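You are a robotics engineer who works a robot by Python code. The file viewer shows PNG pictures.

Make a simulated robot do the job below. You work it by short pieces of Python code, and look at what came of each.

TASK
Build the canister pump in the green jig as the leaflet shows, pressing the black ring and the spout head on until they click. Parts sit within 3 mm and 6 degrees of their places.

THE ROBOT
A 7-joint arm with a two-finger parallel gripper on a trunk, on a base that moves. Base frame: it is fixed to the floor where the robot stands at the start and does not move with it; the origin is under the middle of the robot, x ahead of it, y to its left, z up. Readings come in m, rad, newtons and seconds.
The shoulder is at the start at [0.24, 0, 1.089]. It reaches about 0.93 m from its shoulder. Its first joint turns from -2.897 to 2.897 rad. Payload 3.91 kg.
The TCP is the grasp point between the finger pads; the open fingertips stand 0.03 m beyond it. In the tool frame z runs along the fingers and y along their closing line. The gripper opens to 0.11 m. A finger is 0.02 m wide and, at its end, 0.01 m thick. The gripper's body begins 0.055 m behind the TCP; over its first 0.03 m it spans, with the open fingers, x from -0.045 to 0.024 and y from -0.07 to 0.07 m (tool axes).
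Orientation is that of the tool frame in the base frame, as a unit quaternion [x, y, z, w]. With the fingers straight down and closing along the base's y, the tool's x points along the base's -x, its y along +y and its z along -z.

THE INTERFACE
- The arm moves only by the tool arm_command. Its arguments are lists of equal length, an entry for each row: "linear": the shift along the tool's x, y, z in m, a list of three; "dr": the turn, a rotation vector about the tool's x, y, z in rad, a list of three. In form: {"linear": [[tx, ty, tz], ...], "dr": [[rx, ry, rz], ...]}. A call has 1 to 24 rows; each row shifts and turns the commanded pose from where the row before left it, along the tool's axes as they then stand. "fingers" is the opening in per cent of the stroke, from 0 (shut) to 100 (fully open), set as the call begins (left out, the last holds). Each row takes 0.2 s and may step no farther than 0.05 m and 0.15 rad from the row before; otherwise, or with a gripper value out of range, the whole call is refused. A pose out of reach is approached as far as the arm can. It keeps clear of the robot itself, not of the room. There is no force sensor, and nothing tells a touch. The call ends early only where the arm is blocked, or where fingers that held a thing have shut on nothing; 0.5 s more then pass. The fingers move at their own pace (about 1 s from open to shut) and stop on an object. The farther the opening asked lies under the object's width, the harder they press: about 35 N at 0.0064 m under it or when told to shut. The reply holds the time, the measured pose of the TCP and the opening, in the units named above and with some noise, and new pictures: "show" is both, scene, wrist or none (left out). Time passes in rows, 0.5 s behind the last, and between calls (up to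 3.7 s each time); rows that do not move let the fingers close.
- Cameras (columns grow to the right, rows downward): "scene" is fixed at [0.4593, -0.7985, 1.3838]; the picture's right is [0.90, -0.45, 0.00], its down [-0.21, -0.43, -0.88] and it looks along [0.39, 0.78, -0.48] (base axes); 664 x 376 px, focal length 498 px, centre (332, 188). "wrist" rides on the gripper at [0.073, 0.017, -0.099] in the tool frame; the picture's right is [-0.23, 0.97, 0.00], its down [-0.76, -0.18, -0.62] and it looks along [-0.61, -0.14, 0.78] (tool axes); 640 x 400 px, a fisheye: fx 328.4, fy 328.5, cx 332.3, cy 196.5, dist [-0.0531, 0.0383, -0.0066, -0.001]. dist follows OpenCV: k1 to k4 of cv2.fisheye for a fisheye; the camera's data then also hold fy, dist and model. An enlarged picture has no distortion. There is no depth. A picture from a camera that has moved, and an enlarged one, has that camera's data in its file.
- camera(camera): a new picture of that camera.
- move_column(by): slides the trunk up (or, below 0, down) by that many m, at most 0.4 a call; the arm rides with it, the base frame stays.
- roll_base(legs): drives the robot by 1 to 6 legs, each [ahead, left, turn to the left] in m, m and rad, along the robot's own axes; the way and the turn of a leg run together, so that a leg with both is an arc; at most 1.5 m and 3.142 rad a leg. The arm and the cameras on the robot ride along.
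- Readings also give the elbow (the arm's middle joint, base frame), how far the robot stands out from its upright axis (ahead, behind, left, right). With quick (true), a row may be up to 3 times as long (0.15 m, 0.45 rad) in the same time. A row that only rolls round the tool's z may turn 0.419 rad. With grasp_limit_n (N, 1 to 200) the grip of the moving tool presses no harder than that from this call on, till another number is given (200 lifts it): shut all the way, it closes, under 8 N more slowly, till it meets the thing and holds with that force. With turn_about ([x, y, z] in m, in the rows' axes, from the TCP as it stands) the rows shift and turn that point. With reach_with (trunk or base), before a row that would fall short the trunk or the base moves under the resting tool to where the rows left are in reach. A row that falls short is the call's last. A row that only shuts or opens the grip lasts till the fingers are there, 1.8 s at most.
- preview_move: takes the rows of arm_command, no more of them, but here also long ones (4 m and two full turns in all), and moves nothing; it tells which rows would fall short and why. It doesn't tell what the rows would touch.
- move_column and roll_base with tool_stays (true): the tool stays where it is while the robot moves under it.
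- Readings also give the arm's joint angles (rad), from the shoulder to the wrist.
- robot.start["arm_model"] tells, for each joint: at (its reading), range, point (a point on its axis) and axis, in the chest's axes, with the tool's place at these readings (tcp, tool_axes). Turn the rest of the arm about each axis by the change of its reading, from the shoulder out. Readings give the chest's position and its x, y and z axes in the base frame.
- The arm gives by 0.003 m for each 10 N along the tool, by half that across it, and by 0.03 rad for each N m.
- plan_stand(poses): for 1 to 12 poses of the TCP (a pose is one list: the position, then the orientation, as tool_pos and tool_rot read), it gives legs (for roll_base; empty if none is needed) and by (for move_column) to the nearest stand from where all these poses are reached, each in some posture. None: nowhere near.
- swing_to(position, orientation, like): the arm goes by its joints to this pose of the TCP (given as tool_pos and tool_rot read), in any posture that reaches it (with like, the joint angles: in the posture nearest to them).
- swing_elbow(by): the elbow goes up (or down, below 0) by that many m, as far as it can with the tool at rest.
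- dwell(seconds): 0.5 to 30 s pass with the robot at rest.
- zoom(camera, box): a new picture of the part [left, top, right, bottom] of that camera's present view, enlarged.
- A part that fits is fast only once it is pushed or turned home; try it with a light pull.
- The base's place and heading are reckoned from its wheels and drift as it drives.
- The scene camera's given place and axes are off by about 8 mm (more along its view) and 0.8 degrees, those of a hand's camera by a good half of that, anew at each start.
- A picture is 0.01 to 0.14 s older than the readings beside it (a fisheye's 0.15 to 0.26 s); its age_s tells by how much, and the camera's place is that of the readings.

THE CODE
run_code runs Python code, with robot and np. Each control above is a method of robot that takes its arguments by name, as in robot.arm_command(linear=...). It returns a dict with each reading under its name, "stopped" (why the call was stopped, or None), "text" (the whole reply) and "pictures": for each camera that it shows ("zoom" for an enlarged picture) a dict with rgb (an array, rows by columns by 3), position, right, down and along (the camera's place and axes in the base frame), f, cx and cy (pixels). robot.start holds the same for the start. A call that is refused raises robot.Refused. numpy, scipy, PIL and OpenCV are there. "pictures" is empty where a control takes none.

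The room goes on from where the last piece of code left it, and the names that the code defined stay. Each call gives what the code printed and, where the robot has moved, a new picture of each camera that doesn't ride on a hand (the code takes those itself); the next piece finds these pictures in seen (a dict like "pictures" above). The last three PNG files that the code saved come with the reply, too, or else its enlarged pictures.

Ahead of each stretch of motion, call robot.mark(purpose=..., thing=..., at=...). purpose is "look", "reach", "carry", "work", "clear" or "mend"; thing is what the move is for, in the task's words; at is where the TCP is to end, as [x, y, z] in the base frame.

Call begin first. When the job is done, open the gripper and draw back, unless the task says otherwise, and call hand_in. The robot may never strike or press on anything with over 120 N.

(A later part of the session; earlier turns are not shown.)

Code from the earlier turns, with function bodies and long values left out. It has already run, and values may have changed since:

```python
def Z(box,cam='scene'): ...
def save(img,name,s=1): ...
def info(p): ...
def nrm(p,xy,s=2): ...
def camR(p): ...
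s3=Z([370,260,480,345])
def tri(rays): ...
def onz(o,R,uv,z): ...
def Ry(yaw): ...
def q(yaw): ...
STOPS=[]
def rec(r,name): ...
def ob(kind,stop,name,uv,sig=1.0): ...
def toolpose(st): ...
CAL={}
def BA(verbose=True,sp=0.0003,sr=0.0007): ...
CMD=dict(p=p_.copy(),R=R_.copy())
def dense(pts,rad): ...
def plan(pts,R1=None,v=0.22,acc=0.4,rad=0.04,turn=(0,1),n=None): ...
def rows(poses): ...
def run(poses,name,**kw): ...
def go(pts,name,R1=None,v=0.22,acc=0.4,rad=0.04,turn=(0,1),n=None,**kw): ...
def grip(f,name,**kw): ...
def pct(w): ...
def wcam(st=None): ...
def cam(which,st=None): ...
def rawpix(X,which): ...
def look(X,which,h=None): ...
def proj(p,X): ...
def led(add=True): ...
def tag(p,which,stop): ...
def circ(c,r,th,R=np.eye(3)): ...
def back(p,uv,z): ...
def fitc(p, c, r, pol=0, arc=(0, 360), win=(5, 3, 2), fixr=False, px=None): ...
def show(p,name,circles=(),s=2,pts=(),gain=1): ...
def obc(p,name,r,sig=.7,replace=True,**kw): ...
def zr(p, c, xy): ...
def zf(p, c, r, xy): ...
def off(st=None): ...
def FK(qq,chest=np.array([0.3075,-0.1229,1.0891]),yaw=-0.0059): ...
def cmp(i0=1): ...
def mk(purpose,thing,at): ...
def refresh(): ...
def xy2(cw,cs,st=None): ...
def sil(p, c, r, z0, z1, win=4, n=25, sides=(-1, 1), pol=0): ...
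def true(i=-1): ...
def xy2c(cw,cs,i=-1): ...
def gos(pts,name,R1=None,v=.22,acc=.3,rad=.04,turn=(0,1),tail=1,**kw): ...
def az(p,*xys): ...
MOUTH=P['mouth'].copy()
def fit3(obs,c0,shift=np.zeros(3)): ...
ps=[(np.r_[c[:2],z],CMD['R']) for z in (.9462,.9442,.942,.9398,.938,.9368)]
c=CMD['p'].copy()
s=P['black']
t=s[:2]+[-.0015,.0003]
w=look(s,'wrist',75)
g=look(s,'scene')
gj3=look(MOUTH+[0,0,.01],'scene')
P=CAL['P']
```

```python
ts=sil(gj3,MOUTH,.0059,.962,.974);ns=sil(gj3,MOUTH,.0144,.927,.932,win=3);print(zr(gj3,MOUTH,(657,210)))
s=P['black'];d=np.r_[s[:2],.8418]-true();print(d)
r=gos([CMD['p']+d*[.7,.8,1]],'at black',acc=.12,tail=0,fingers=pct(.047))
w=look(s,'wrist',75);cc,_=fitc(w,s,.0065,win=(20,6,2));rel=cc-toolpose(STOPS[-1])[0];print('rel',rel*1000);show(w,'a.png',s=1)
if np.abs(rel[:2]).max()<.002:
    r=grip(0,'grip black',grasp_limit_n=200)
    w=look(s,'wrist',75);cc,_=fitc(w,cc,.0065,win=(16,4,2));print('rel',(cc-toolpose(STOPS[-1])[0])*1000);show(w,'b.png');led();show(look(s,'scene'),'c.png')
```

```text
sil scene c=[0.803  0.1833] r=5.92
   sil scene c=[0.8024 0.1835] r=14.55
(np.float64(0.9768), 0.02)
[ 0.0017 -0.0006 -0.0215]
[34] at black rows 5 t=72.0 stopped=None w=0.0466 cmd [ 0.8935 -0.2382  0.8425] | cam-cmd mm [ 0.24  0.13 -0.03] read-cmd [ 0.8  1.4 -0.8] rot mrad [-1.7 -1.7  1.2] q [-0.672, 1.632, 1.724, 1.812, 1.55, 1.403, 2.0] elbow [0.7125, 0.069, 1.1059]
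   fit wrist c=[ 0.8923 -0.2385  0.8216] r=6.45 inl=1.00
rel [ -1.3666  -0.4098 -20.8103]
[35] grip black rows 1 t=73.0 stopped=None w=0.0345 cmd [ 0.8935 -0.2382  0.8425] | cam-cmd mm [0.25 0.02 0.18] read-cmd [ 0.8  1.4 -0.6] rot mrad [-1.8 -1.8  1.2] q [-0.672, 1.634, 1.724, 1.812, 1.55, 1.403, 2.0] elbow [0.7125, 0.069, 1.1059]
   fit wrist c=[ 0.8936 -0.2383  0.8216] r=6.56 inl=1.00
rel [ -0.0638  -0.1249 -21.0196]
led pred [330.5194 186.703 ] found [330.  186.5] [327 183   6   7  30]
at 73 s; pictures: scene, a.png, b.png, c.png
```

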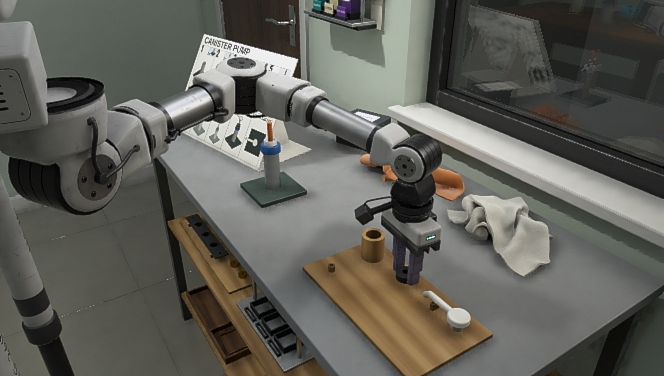

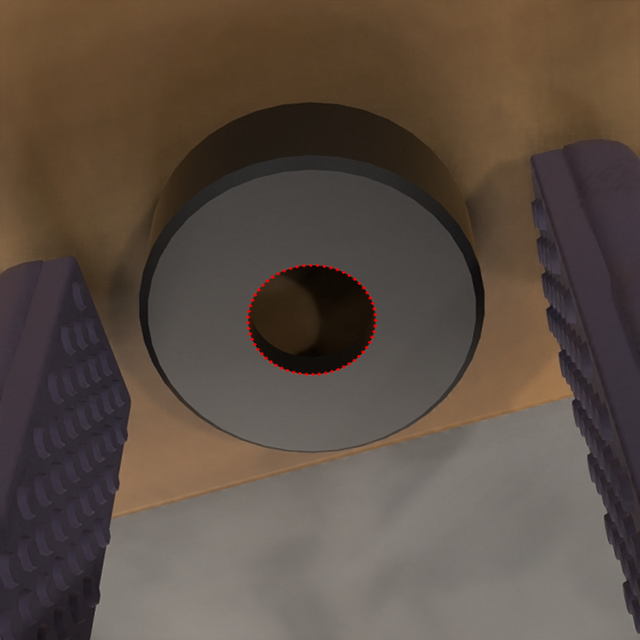

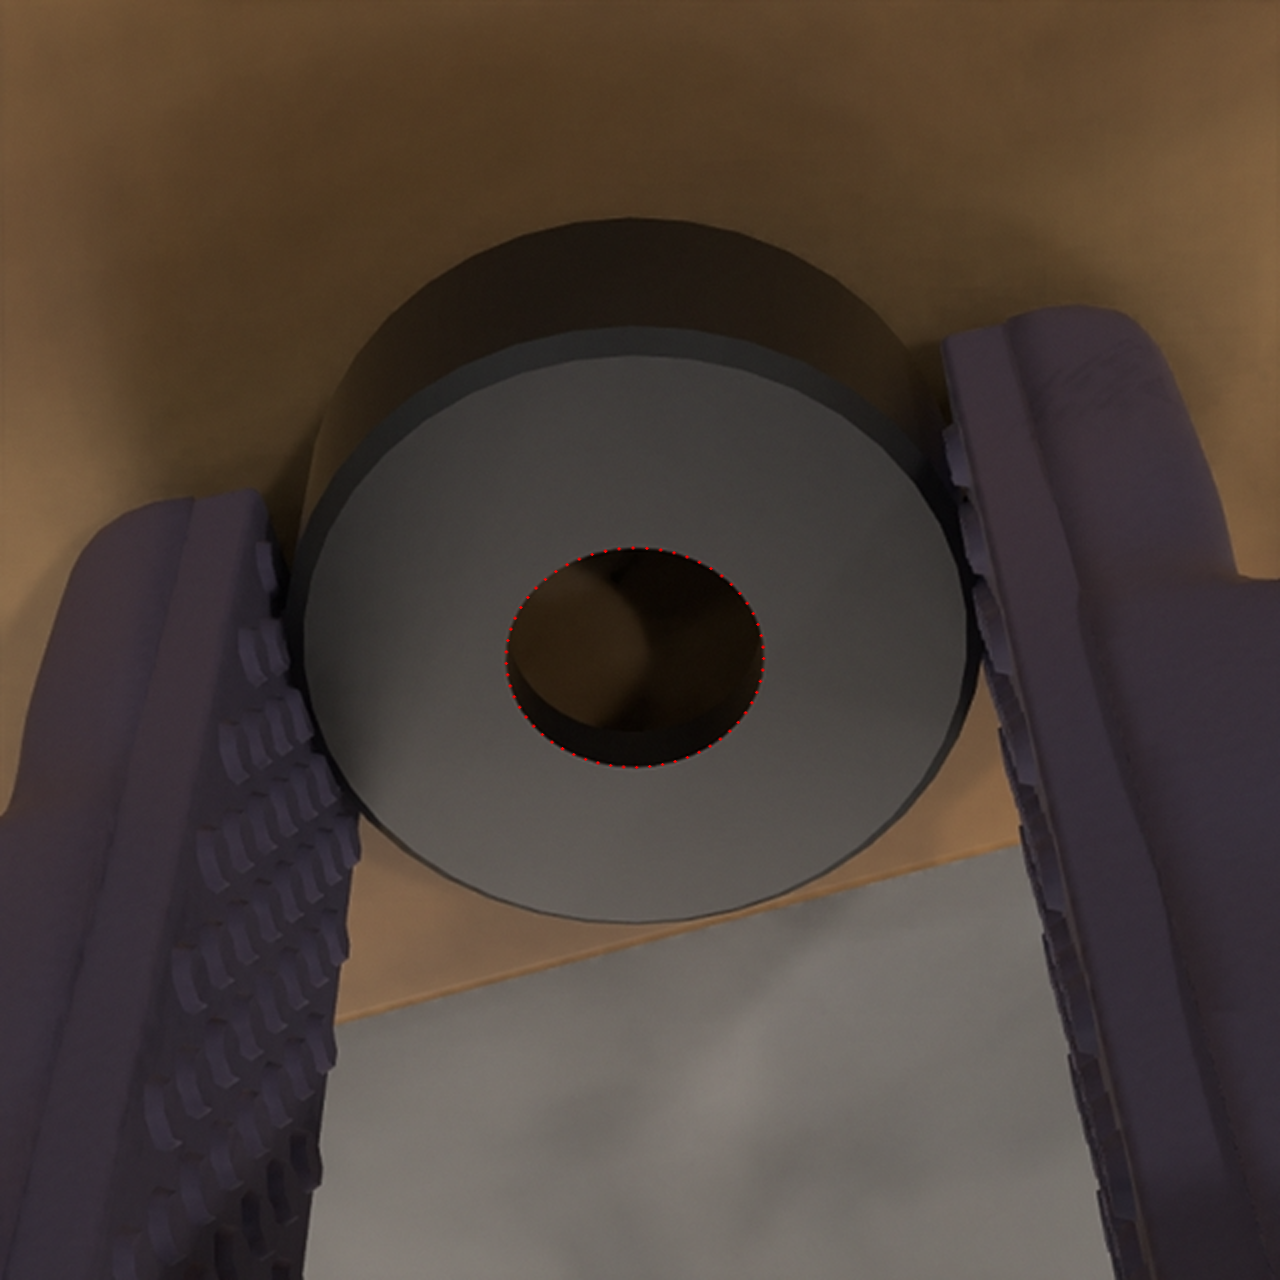

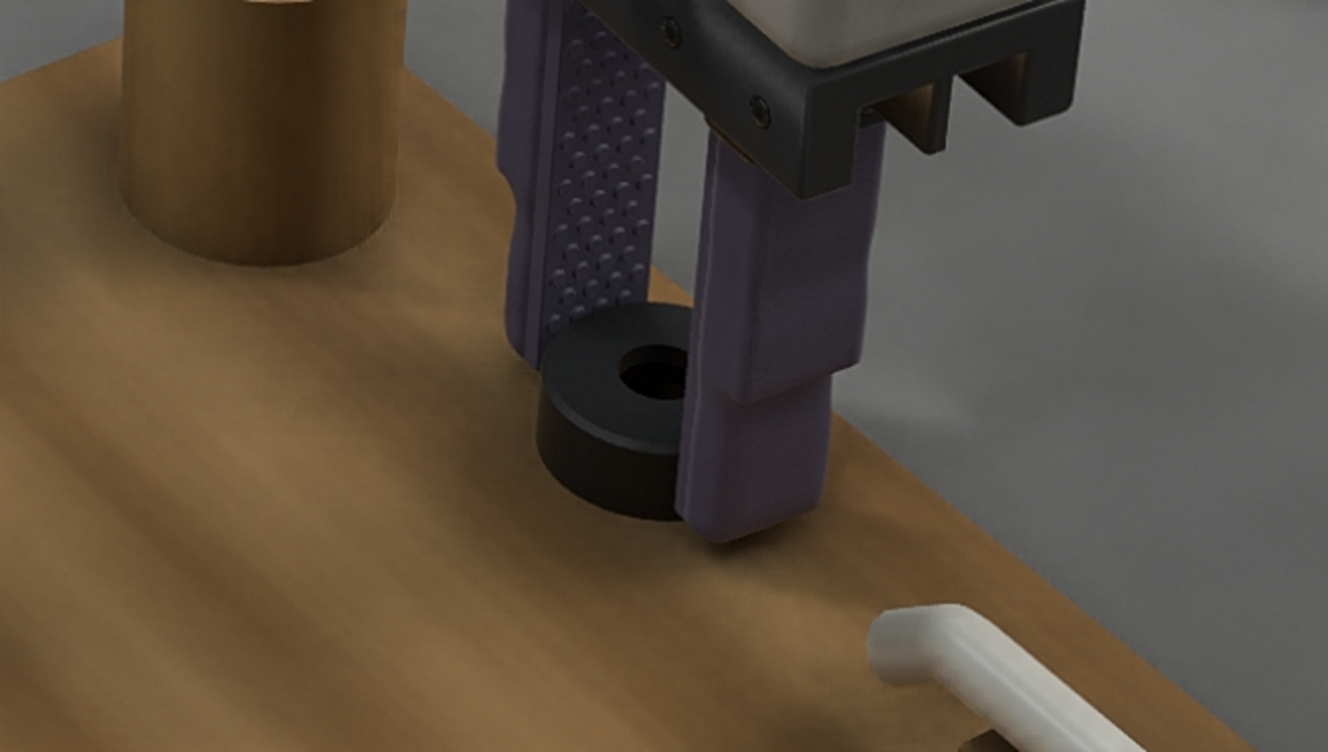

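```python
c=CMD['p'].copy();t=np.array([.8020,.1830]);mk('carry','black ring',[t[0],t[1],.96])
r=gos([[c[0],c[1],.96],[t[0]+.02,t[1]-.1,1.048],[*t,1.048],[*t,1.005]],'black over stem',rad=[.06,.12,.025],v=.24,acc=.25)
STEM=np.r_[MOUTH[:2],.9768]
w=look(STEM-[0,0,.012],'wrist',85);g=look(STEM,'scene');led()
cw,_=fitc(w,toolpose(STOPS[-1])[0]+[0,0,-.021],.0065,arc=(-180,180),win=(4,3,2))
cs=sil(g,STEM,.01765,.973,.982,win=5)
show(w,'a.png');show(g,'b.png',pts=g['pts'])
```

```text
[36] black over stem rows 18 t=76.9 stopped=None w=0.0345 cmd [0.802 0.183 1.005] | cam-cmd mm [-0.86  0.95  0.95] read-cmd [-0.2  1.8  1.7] rot mrad [-1.2  1.   2.3] q [-1.562, 1.716, 1.377, 1.754, 1.391, 1.731, 2.911] elbow [0.4477, 0.2314, 1.1473]
led pred [332.5182 186.9784] found [332.9074 188.2407] [330 185   6   6  27]
   fit wrist c=[0.801  0.1838 0.9849] r=6.55 inl=0.92
   sil edge at window end
   sil scene c=[0.802  0.1837] r=18.25
at 77 s; pictures: scene, a.png, b.png
```

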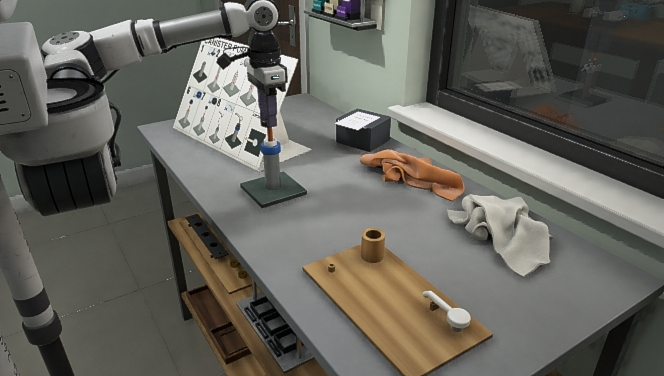

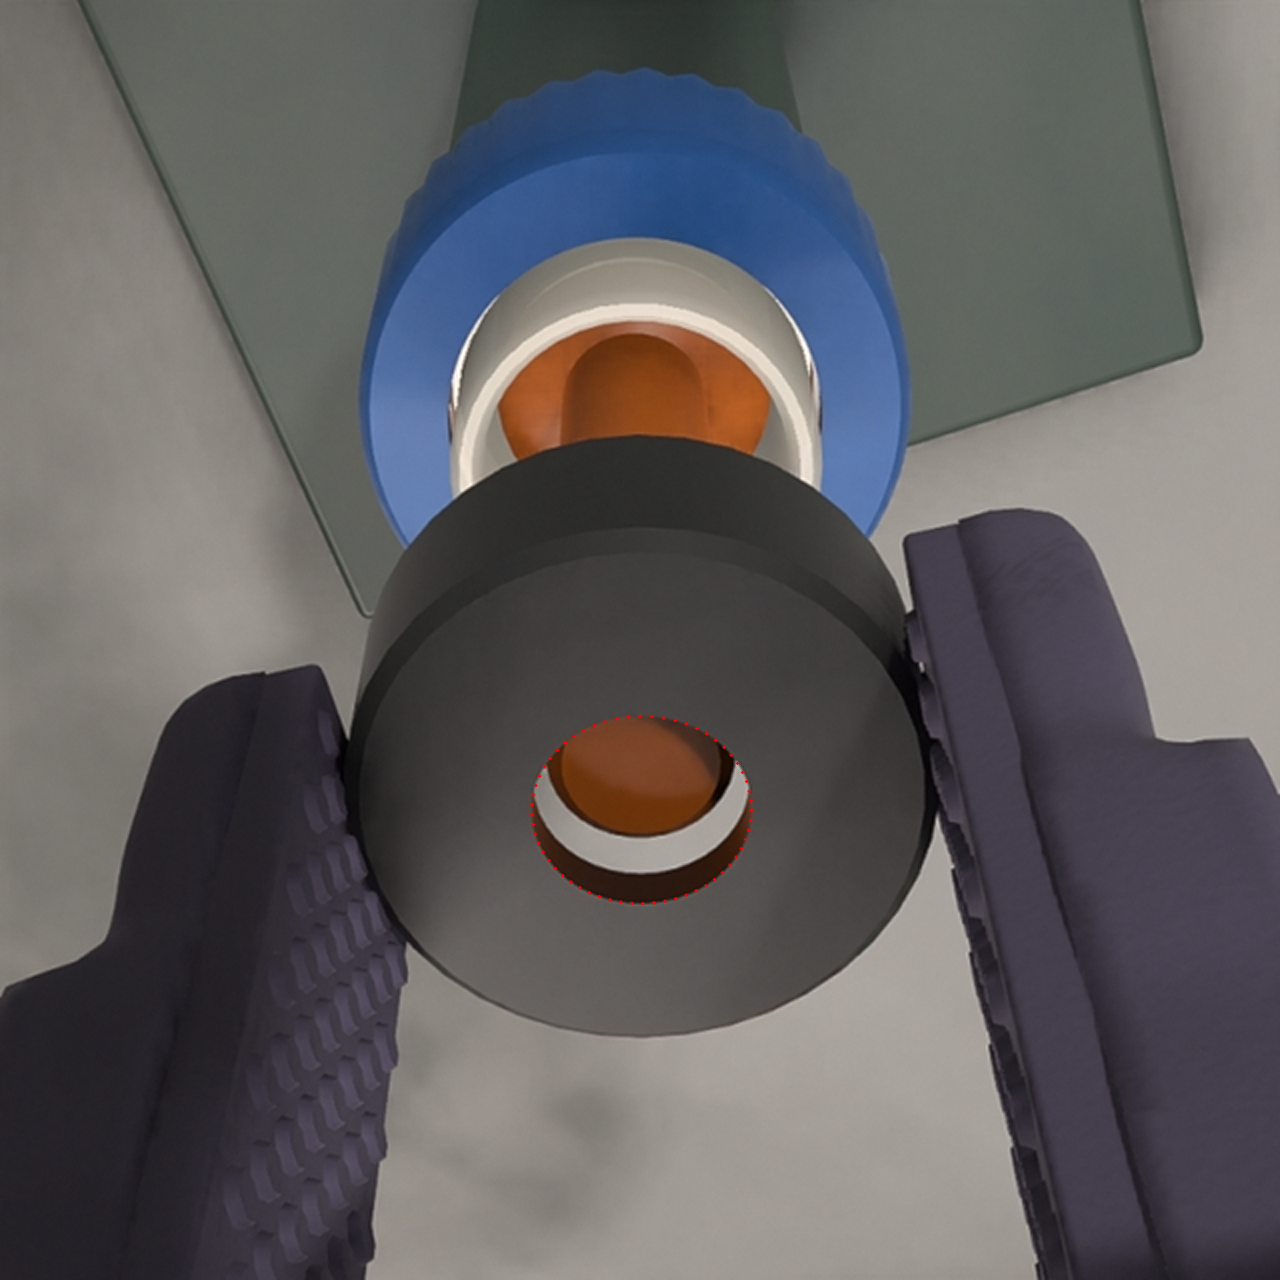

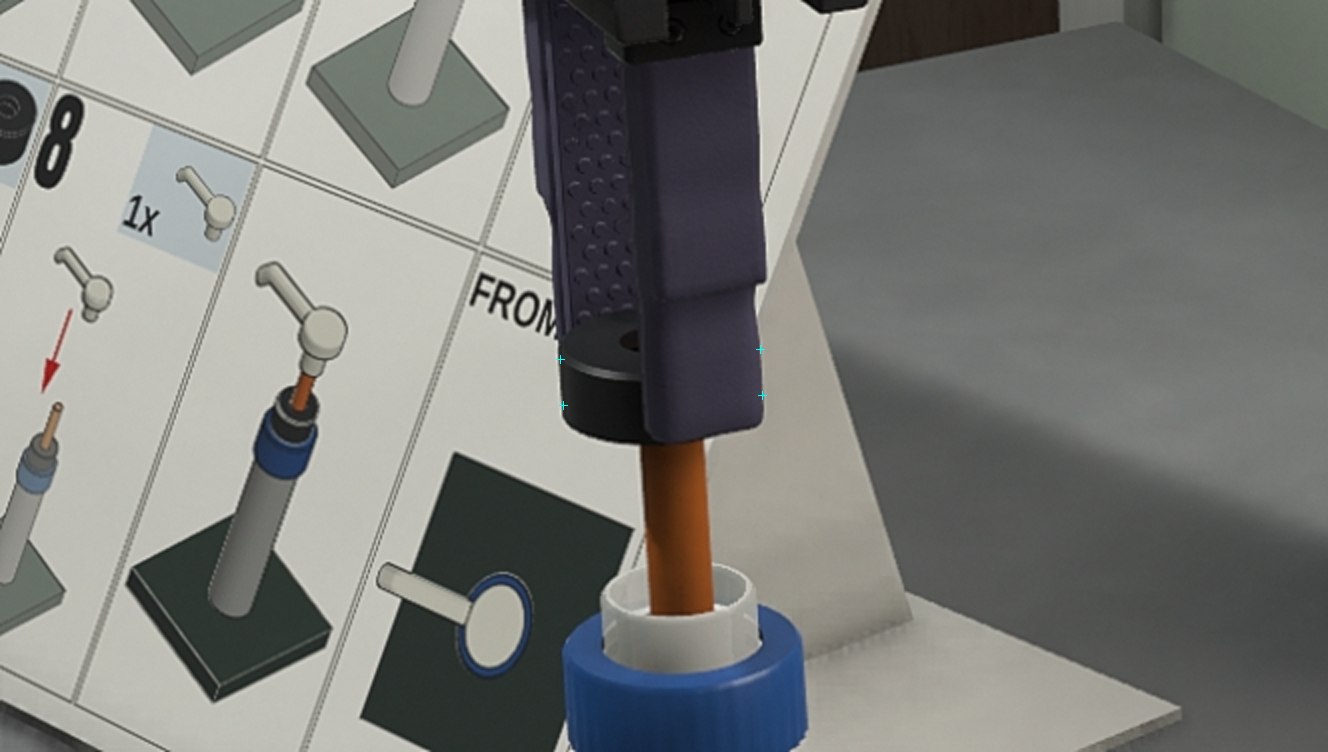

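```python
refresh()
w=look(STEM,'wrist',55);g=look(STEM,'scene')
zt=zr(g,STEM,(640,341))[0];print(zt, zf(g,STEM,.01765,(640,444)))
cw,_=fitc(w,toolpose(STOPS[-1])[0]+[0,0,-.021],.0065,win=(6,3,2))
tw,_=fitc(w,STEM+[-.0005,.0003,0],.005,arc=(80,280),win=(12,4,2),pol=-1)
cs=sil(g,STEM-[.001,0,0],.01765,.973,.982,win=5,sides=(1,));ts=sil(g,MOUTH,.0059,.945,.96)
print('ring',xy2(cw,cs),'stem',xy2(tw,ts),(xy2(cw,cs)-xy2(tw,ts))*1000)
for p in (s3,):sil(p,P['black'],.01765,.810,.819,win=3)
show(w,'a.png');cmp(36)
```

```text
settle [0. 0. 0.]
0.9847 0.9712
   fit wrist c=[0.8011 0.1838 0.9849] r=6.56 inl=0.93
   fit wrist c=[0.8027 0.1835 0.9768] r=5.01 inl=0.96
   sil scene c=[0.801  0.1837] r=17.65
   sil scene c=[0.8029 0.1834] r=5.92
ring [0.8011 0.1838] stem [0.803  0.1835] [-1.88  0.37]
   sil scene c=[ 0.8937 -0.2381] r=17.65
36 black over stem fk [0.3 2.8 2.8] [ 0.2 -1.6  4. ] cam [-0.9  0.9  0.9] [-1.2  1.   2.3] read [-0.2  1.8  1.7] [ 0. -0.  4.] [0.3092, -0.1225, 1.0898] []
at 77 s; pictures: a.png
```

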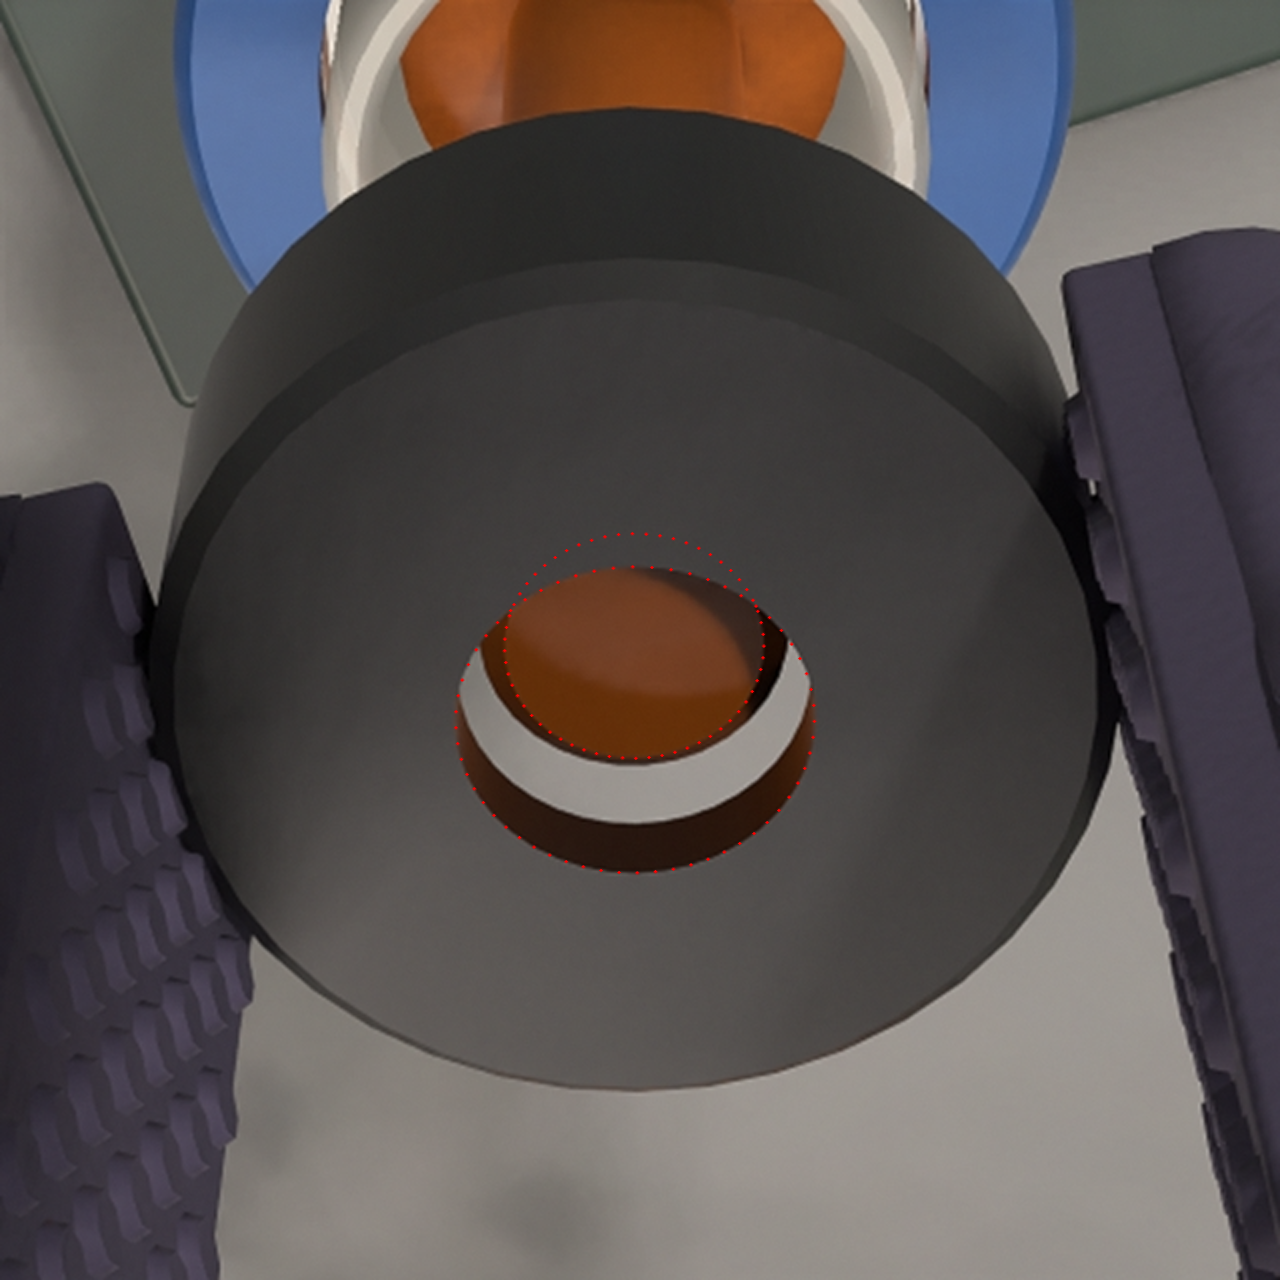

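```python
c=CMD['p']+[.0013,-.0003,0]
r=run([(np.r_[c[:2],z],CMD['R']) for z in (1.0038,1.002,1.000,.998,.996)],'black on stem')
def ringxy(z=None):
    p=toolpose(STOPS[-1])[0];w=look(p-[0,0,.025],'wrist',80);g=look(p-[0,0,.03],'scene')
    cw,_=fitc(w,p+[0,0,-.021],.0168,arc=(-100,100),win=(5,3,2));cs=sil(g,p,.01765,p[2]-.032,p[2]-.024,win=6,sides=(1,))
    return w,g,cw,cs
w,g,cw,cs=ringxy();print('ring',xy2(cw,cs))
if off()[2]<.002 and np.linalg.norm((cw-toolpose(STOPS[-1])[0])[:2])<.0007:
    e=np.clip(xy2(cw,ns)[0]-xy2(cw,cs)[0],-.001,.001)*.6
    r=gos([[c[0]+e,c[1],.972]],'black above neck',acc=.1,tail=0)
    w,g,cw,cs=ringxy();print('ring',xy2(cw,cs))
show(w,'a.png');show(g,'b.png',pts=g['pts'])
```

```text
[37] black on stem rows 5 t=78.2 stopped=None w=0.0345 cmd [0.8033 0.1827 0.996 ] | cam-cmd mm [0.91 0.9  1.14] read-cmd [1.1 1.1 1.4] rot mrad [ 0.  -1.9  1.3] q [-1.555, 1.705, 1.391, 1.756, 1.403, 1.721, 2.908] elbow [0.4505, 0.2295, 1.1433]
   fit wrist c=[0.8043 0.1835 0.9761] r=16.86 inl=0.99
   sil scene c=[0.8045 0.1835] r=17.65
ring [0.8045 0.1835]
[38] black above neck rows 5 t=79.6 stopped=None w=0.0345 cmd [0.8027 0.1827 0.972 ] | cam-cmd mm [ 2.19  0.24 -1.2 ] read-cmd [ 1.7  1.5 -0.4] rot mrad [0.7 1.2 0.9] q [-1.56, 1.674, 1.428, 1.777, 1.44, 1.688, 2.902] elbow [0.4475, 0.234, 1.1314]
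   fit wrist c=[0.8049 0.1829 0.9498] r=16.86 inl=0.95
   sil scene c=[0.8046 0.183 ] r=17.65
ring [0.8046 0.1829]
at 80 s; pictures: scene, a.png, b.png
```

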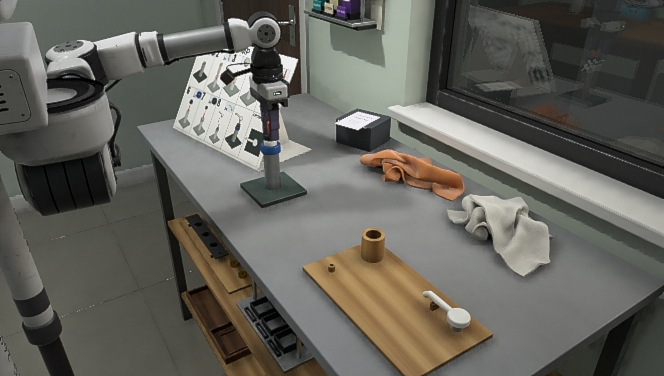

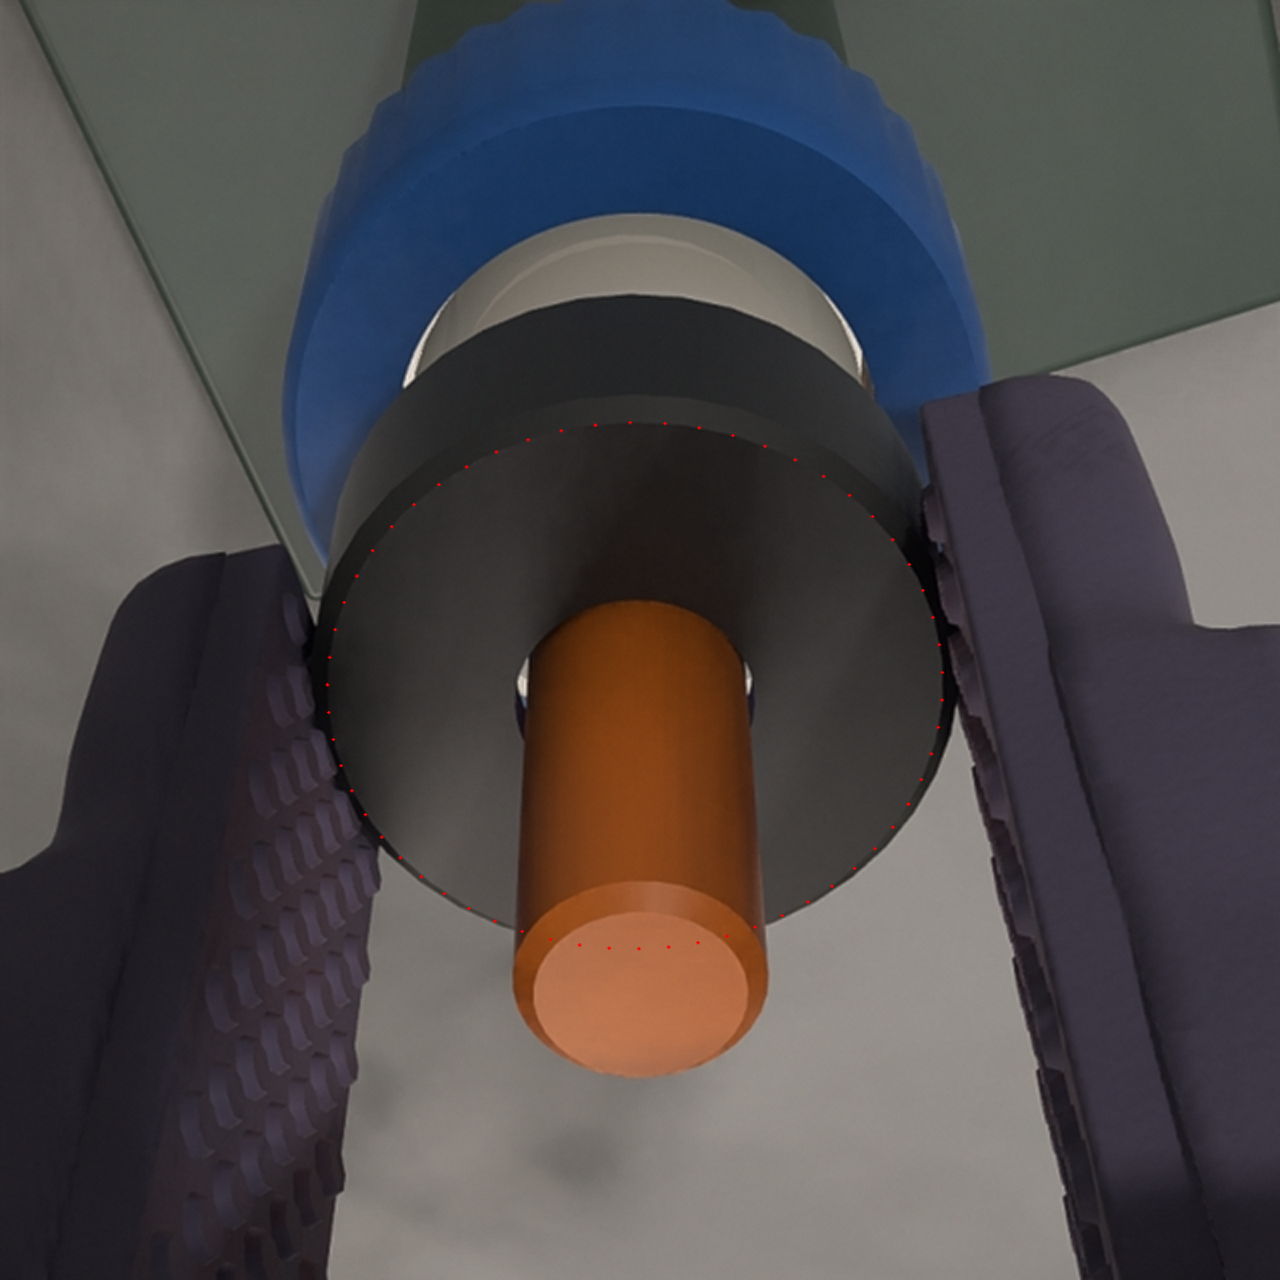

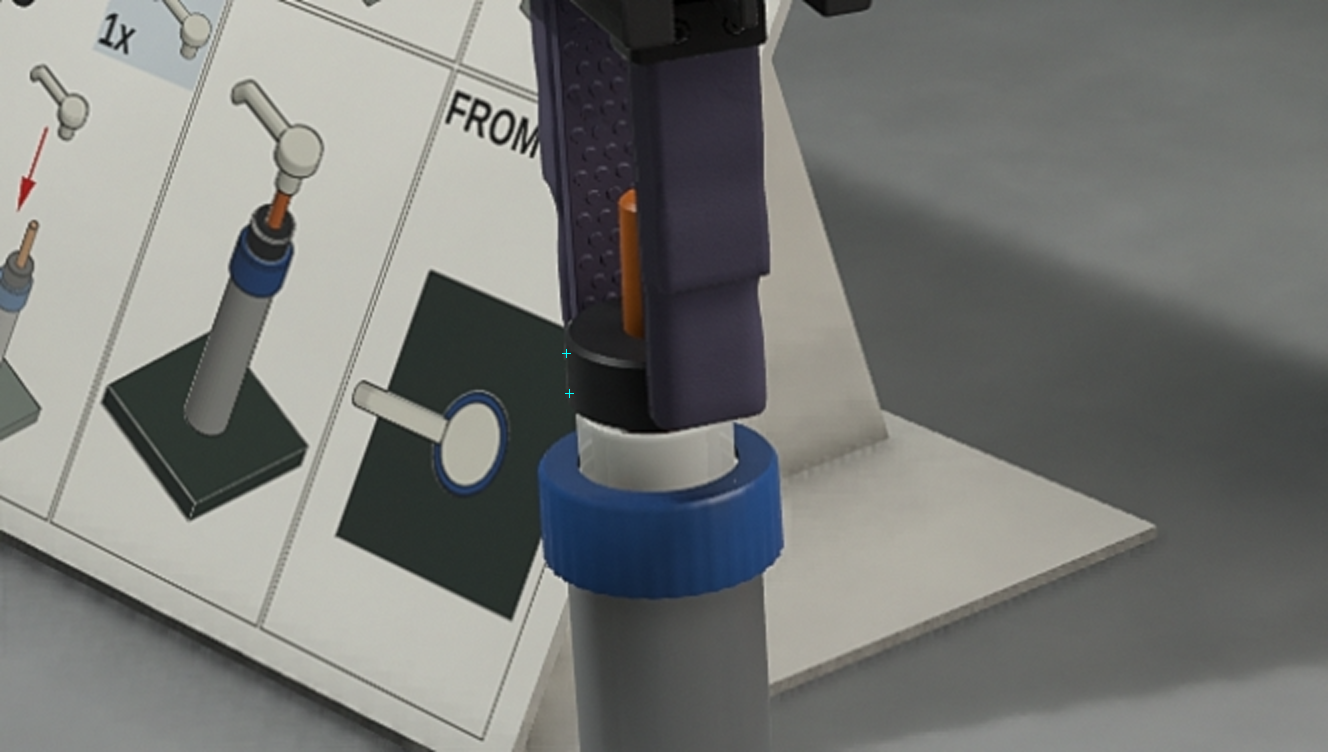

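```python
def neckw(w):
    c,_=fitc(w,MOUTH-[.0005,0,.0104],.0151,arc=(-65,65),win=(14,5,2),pol=-1,fixr=True);return c
def report():
    w,g,cw,cs=ringxy();nw=neckw(w);nsn=sil(g,MOUTH-[.0006,0,0],.0145,.926,.931,win=3)
    e=xy2(cw,cs)-xy2(nw,nsn);print('ring',xy2(cw,cs),'neck',xy2(nw,nsn),'err',e*1000);show(w,'a.png',s=1);show(g,'b.png',pts=g['pts']);return e
refresh();e=report()
r=run([(CMD['p']+[-e[0]*.5,-e[1]*.4,0],CMD['R'])]*2,'nudge black');e=report();cmp(37)
```

```text
settle [0. 0. 0.]
   fit wrist c=[0.8049 0.1829 0.9498] r=16.86 inl=0.94
   sil scene c=[0.8046 0.183 ] r=17.65
   fit wrist c=[0.8021 0.184  0.9246] r=15.10 inl=1.00
   sil scene c=[0.8023 0.1833] r=14.56
ring [0.8046 0.1829] neck [0.8025 0.1839] err [ 2.0281 -0.9539]
[39] nudge black rows 2 t=80.1 stopped=None w=0.0345 cmd [0.8017 0.1831 0.972 ] | cam-cmd mm [ 2.05  0.11 -0.18] read-cmd [1.6 1.3 0.1] rot mrad [-0.5 -1.6 -0.8] q [-1.564, 1.674, 1.428, 1.778, 1.44, 1.688, 2.904] elbow [0.4476, 0.2358, 1.1301]
   fit wrist c=[0.8038 0.1831 0.9508] r=16.86 inl=0.93
   sil scene c=[0.8036 0.1832] r=17.65
   fit wrist c=[0.8021 0.1838 0.9246] r=15.10 inl=0.80
   sil scene c=[0.8023 0.1833] r=14.56
ring [0.8036 0.1832] neck [0.8025 0.1837] err [ 1.098  -0.5233]
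37 black on stem fk [1.8 1.5 2.8] [-0.9  0.3  1.9] cam [0.9 0.9 1.1] [ 0.  -1.9  1.3] read [1.1 1.1 1.4] [ 0. -0.  2.] [0.3092, -0.1225, 1.0898] []
38 black above neck fk [2.6 1.  1.7] [ 0.2 -0.6  1.6] cam [ 2.2  0.2 -1.2] [0.7 1.2 0.9] read [ 1.7  1.5 -0.4] [ 0. -0.  2.] [0.3092, -0.1225, 1.0898] []
39 nudge black fk [2.2 1.9 1.7] [ 0.4 -0.5  2.6] cam [ 2.1  0.1 -0.2] [-0.5 -1.6 -0.8] read [1.6 1.3 0.1] [ 0. -0.  2.] [0.3091, -0.1225, 1.0898] []
at 80 s; pictures: scene, a.png, b.png
```

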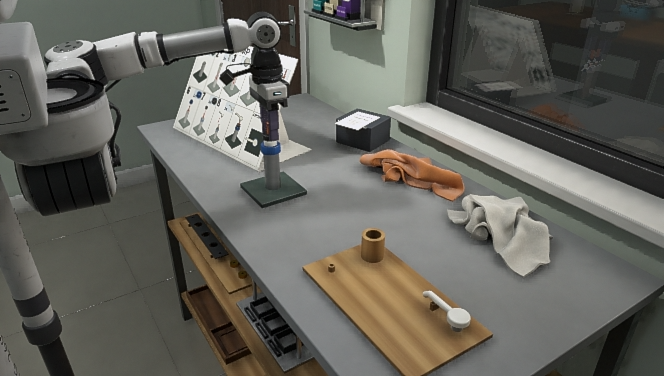

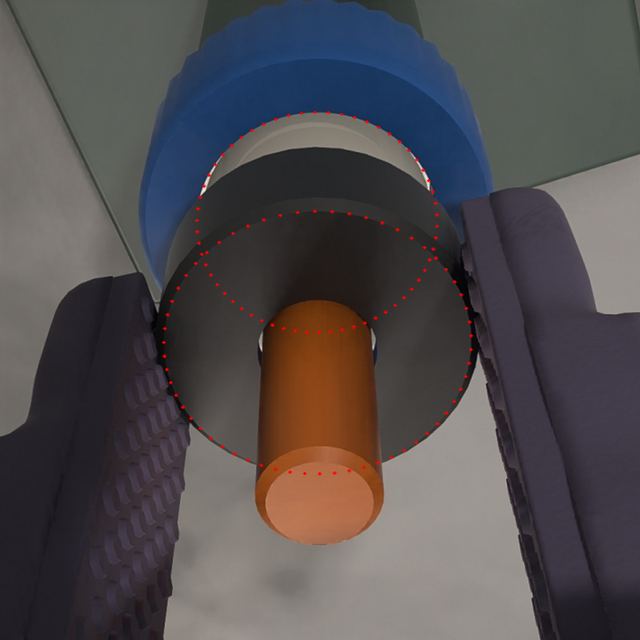

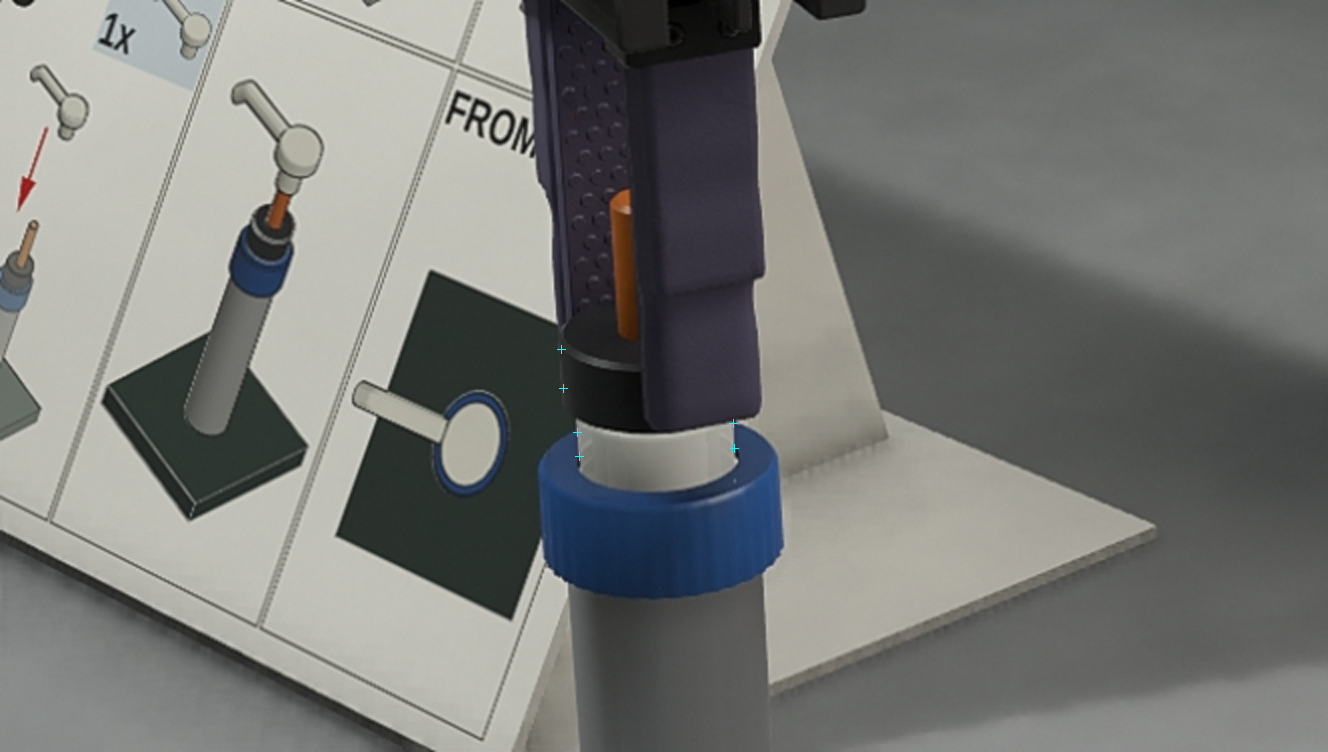

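```python
c=CMD['p']+[-.0008,.0004,0]
r=run([(np.r_[c[:2],z],CMD['R']) for z in (.9714,.9702,.9688,.9672)],'black started');e=report();cmp(40)
g=look(MOUTH,'scene');save(g['rgb'][120:300,230:430],'b.png',5)
```

```text
[40] black started rows 4 t=81.3 stopped=None w=0.0345 cmd [0.8009 0.1835 0.9672] | cam-cmd mm [ 1.73  1.25 -0.28] read-cmd [1.8 2.5 0.2] rot mrad [0.  1.1 1.9] q [-1.569, 1.667, 1.435, 1.784, 1.447, 1.682, 2.904] elbow [0.4481, 0.2335, 1.1287]
   fit wrist c=[0.8026 0.1847 0.9459] r=16.87 inl=0.95
   sil scene c=[0.8023 0.1848] r=17.65
   fit wrist c=[0.802  0.1846 0.9246] r=15.10 inl=0.63
   sil scene c=[0.8019 0.1835] r=14.54
ring [0.8023 0.1847] neck [0.8023 0.1846] err [-0.0578  0.1729]
40 black started fk [1.8 2.1 1.3] [-0.4 -0.3  3.2] cam [ 1.7  1.3 -0.3] [0.  1.1 1.9] read [1.8 2.5 0.2] [ 0. -0.  2.] [0.3093, -0.1224, 1.0898] []
at 81 s; pictures: scene, a.png, b.png
```

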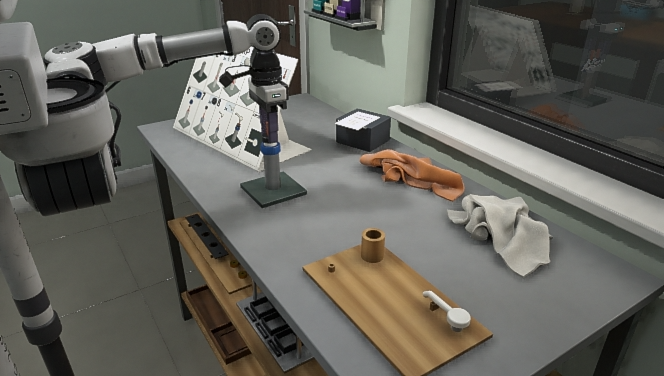

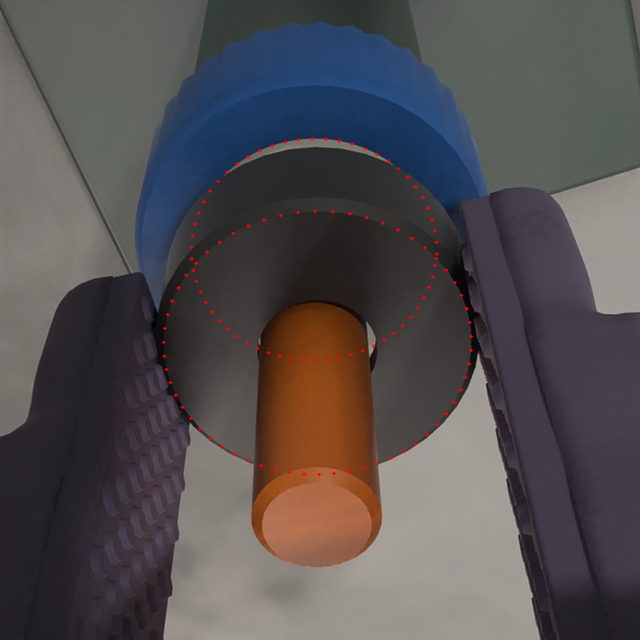

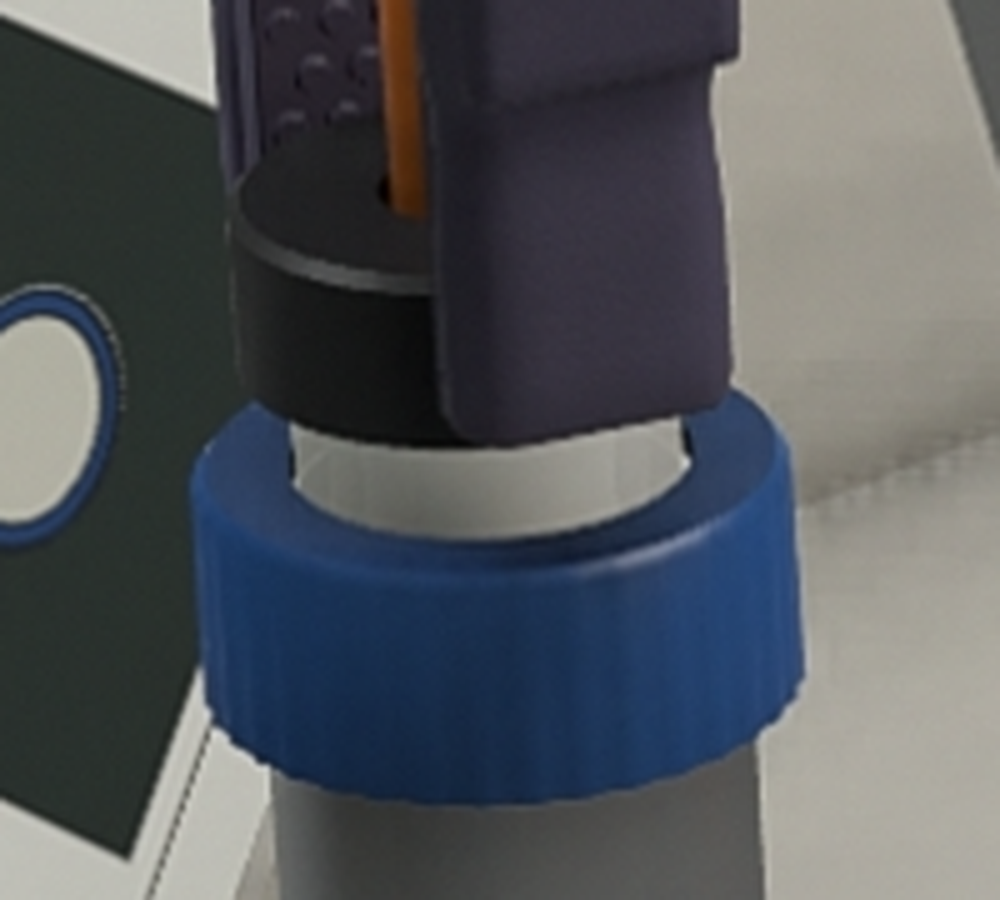

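```python
c=CMD['p']+[.0003,-.0004,0];mk('work','black ring',[MOUTH[0],MOUTH[1],.959])
r=run([(np.r_[c[:2],z],CMD['R']) for z in (.9655,.9635,.9615,.9595,.9575,.9555,.9535,.9515)],'press black')
def ringz():
    p=toolpose(STOPS[-1])[0];w=look(p-[0,0,.025],'wrist',80);g=look(MOUTH,'scene')
    cw,_=fitc(w,p+[0,0,-.021],.0168,arc=(-100,100),win=(8,3,2));print('in hand',(cw-p)*1000);led(False)
    show(w,'a.png',s=1);save(g['rgb'][120:300,230:430],'b.png',5);return g
g=ringz();cmp(41)
```

```text
[41] press black rows 8 t=83.0 stopped=None w=0.0345 cmd [0.8012 0.1831 0.9515] | cam-cmd mm [0.51 0.6  7.93] read-cmd [1.1 0.8 7.6] rot mrad [-2.3 -4.   0.1] q [-1.569, 1.655, 1.447, 1.787, 1.463, 1.67, 2.902] elbow [0.4448, 0.2341, 1.121]
   fit wrist c=[0.8017 0.1835 0.9384] r=16.83 inl=0.94
in hand [  0.0232  -0.141  -21.    ]
led pred [334.5826 187.2505] found [336.  187.5] [333 185   6   5  24]
41 press black fk [0.9 3.3 7.9] [ 0.8 -3.4  5. ] cam [0.5 0.6 7.9] [-2.3 -4.   0.1] read [1.1 0.8 7.6] [ 0. -4.  2.] [0.3076, -0.1222, 1.0892] []
at 83 s; pictures: scene, a.png, b.png
```

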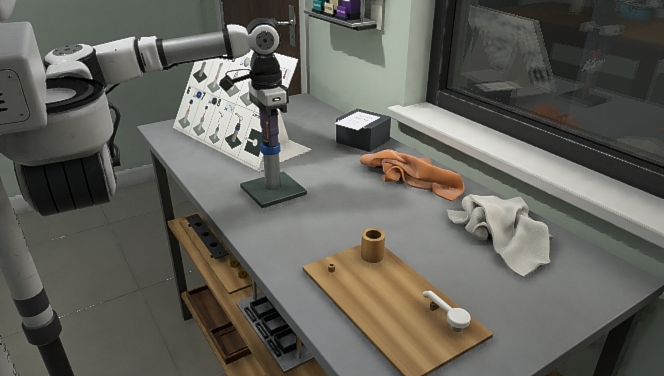

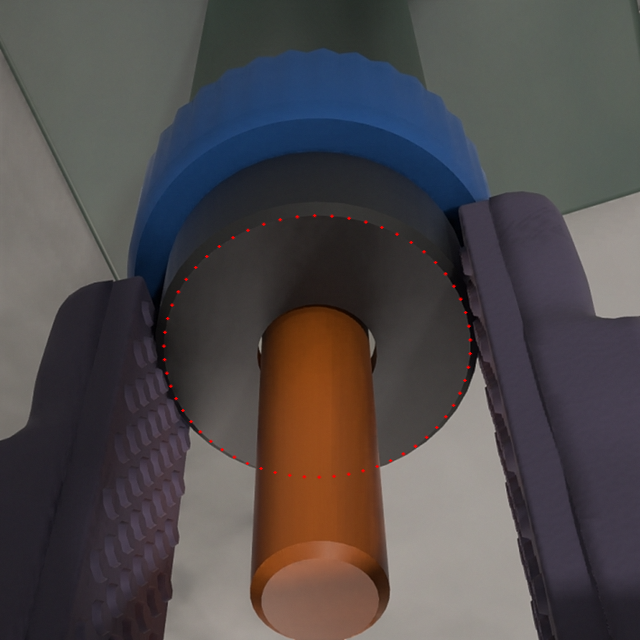

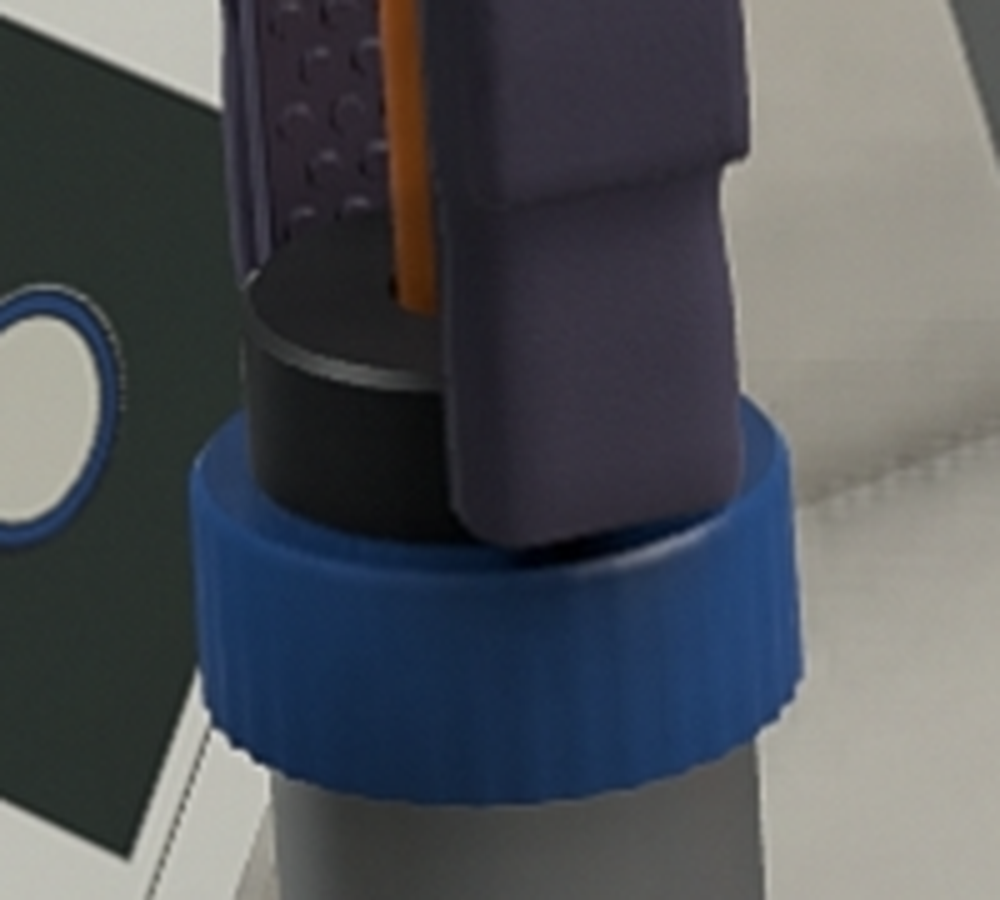

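```python
g_before=g
c=CMD['p'].copy()
r=run([(np.r_[c[:2],z],CMD['R']) for z in (.955,.9585,.961,.9628)],'pull black')
g=ringz();cmp(42)
```

```text
[42] pull black rows 4 t=84.1 stopped=None w=0.0345 cmd [0.8012 0.1831 0.9628] | cam-cmd mm [2.05 0.21 0.51] read-cmd [1.3 0.6 0.8] rot mrad [-0.7  0.1  2.3] q [-1.567, 1.663, 1.442, 1.785, 1.452, 1.677, 2.902] elbow [0.4473, 0.2357, 1.1265]
   fit wrist c=[0.8033 0.1832 0.9423] r=16.87 inl=0.94
in hand [  0.0455  -0.0894 -21.    ]
led pred [333.9408 188.1984] found [331.42 191.3 ] [329 188   5   6  25]
42 pull black fk [1.  1.7 0.4] [-0.5  0.8  3.4] cam [2.  0.2 0.5] [-0.7  0.1  2.3] read [1.3 0.6 0.8] [ 0. -2.  2.] [0.3081, -0.1227, 1.0885] []
at 84 s; pictures: scene, a.png, b.png
```

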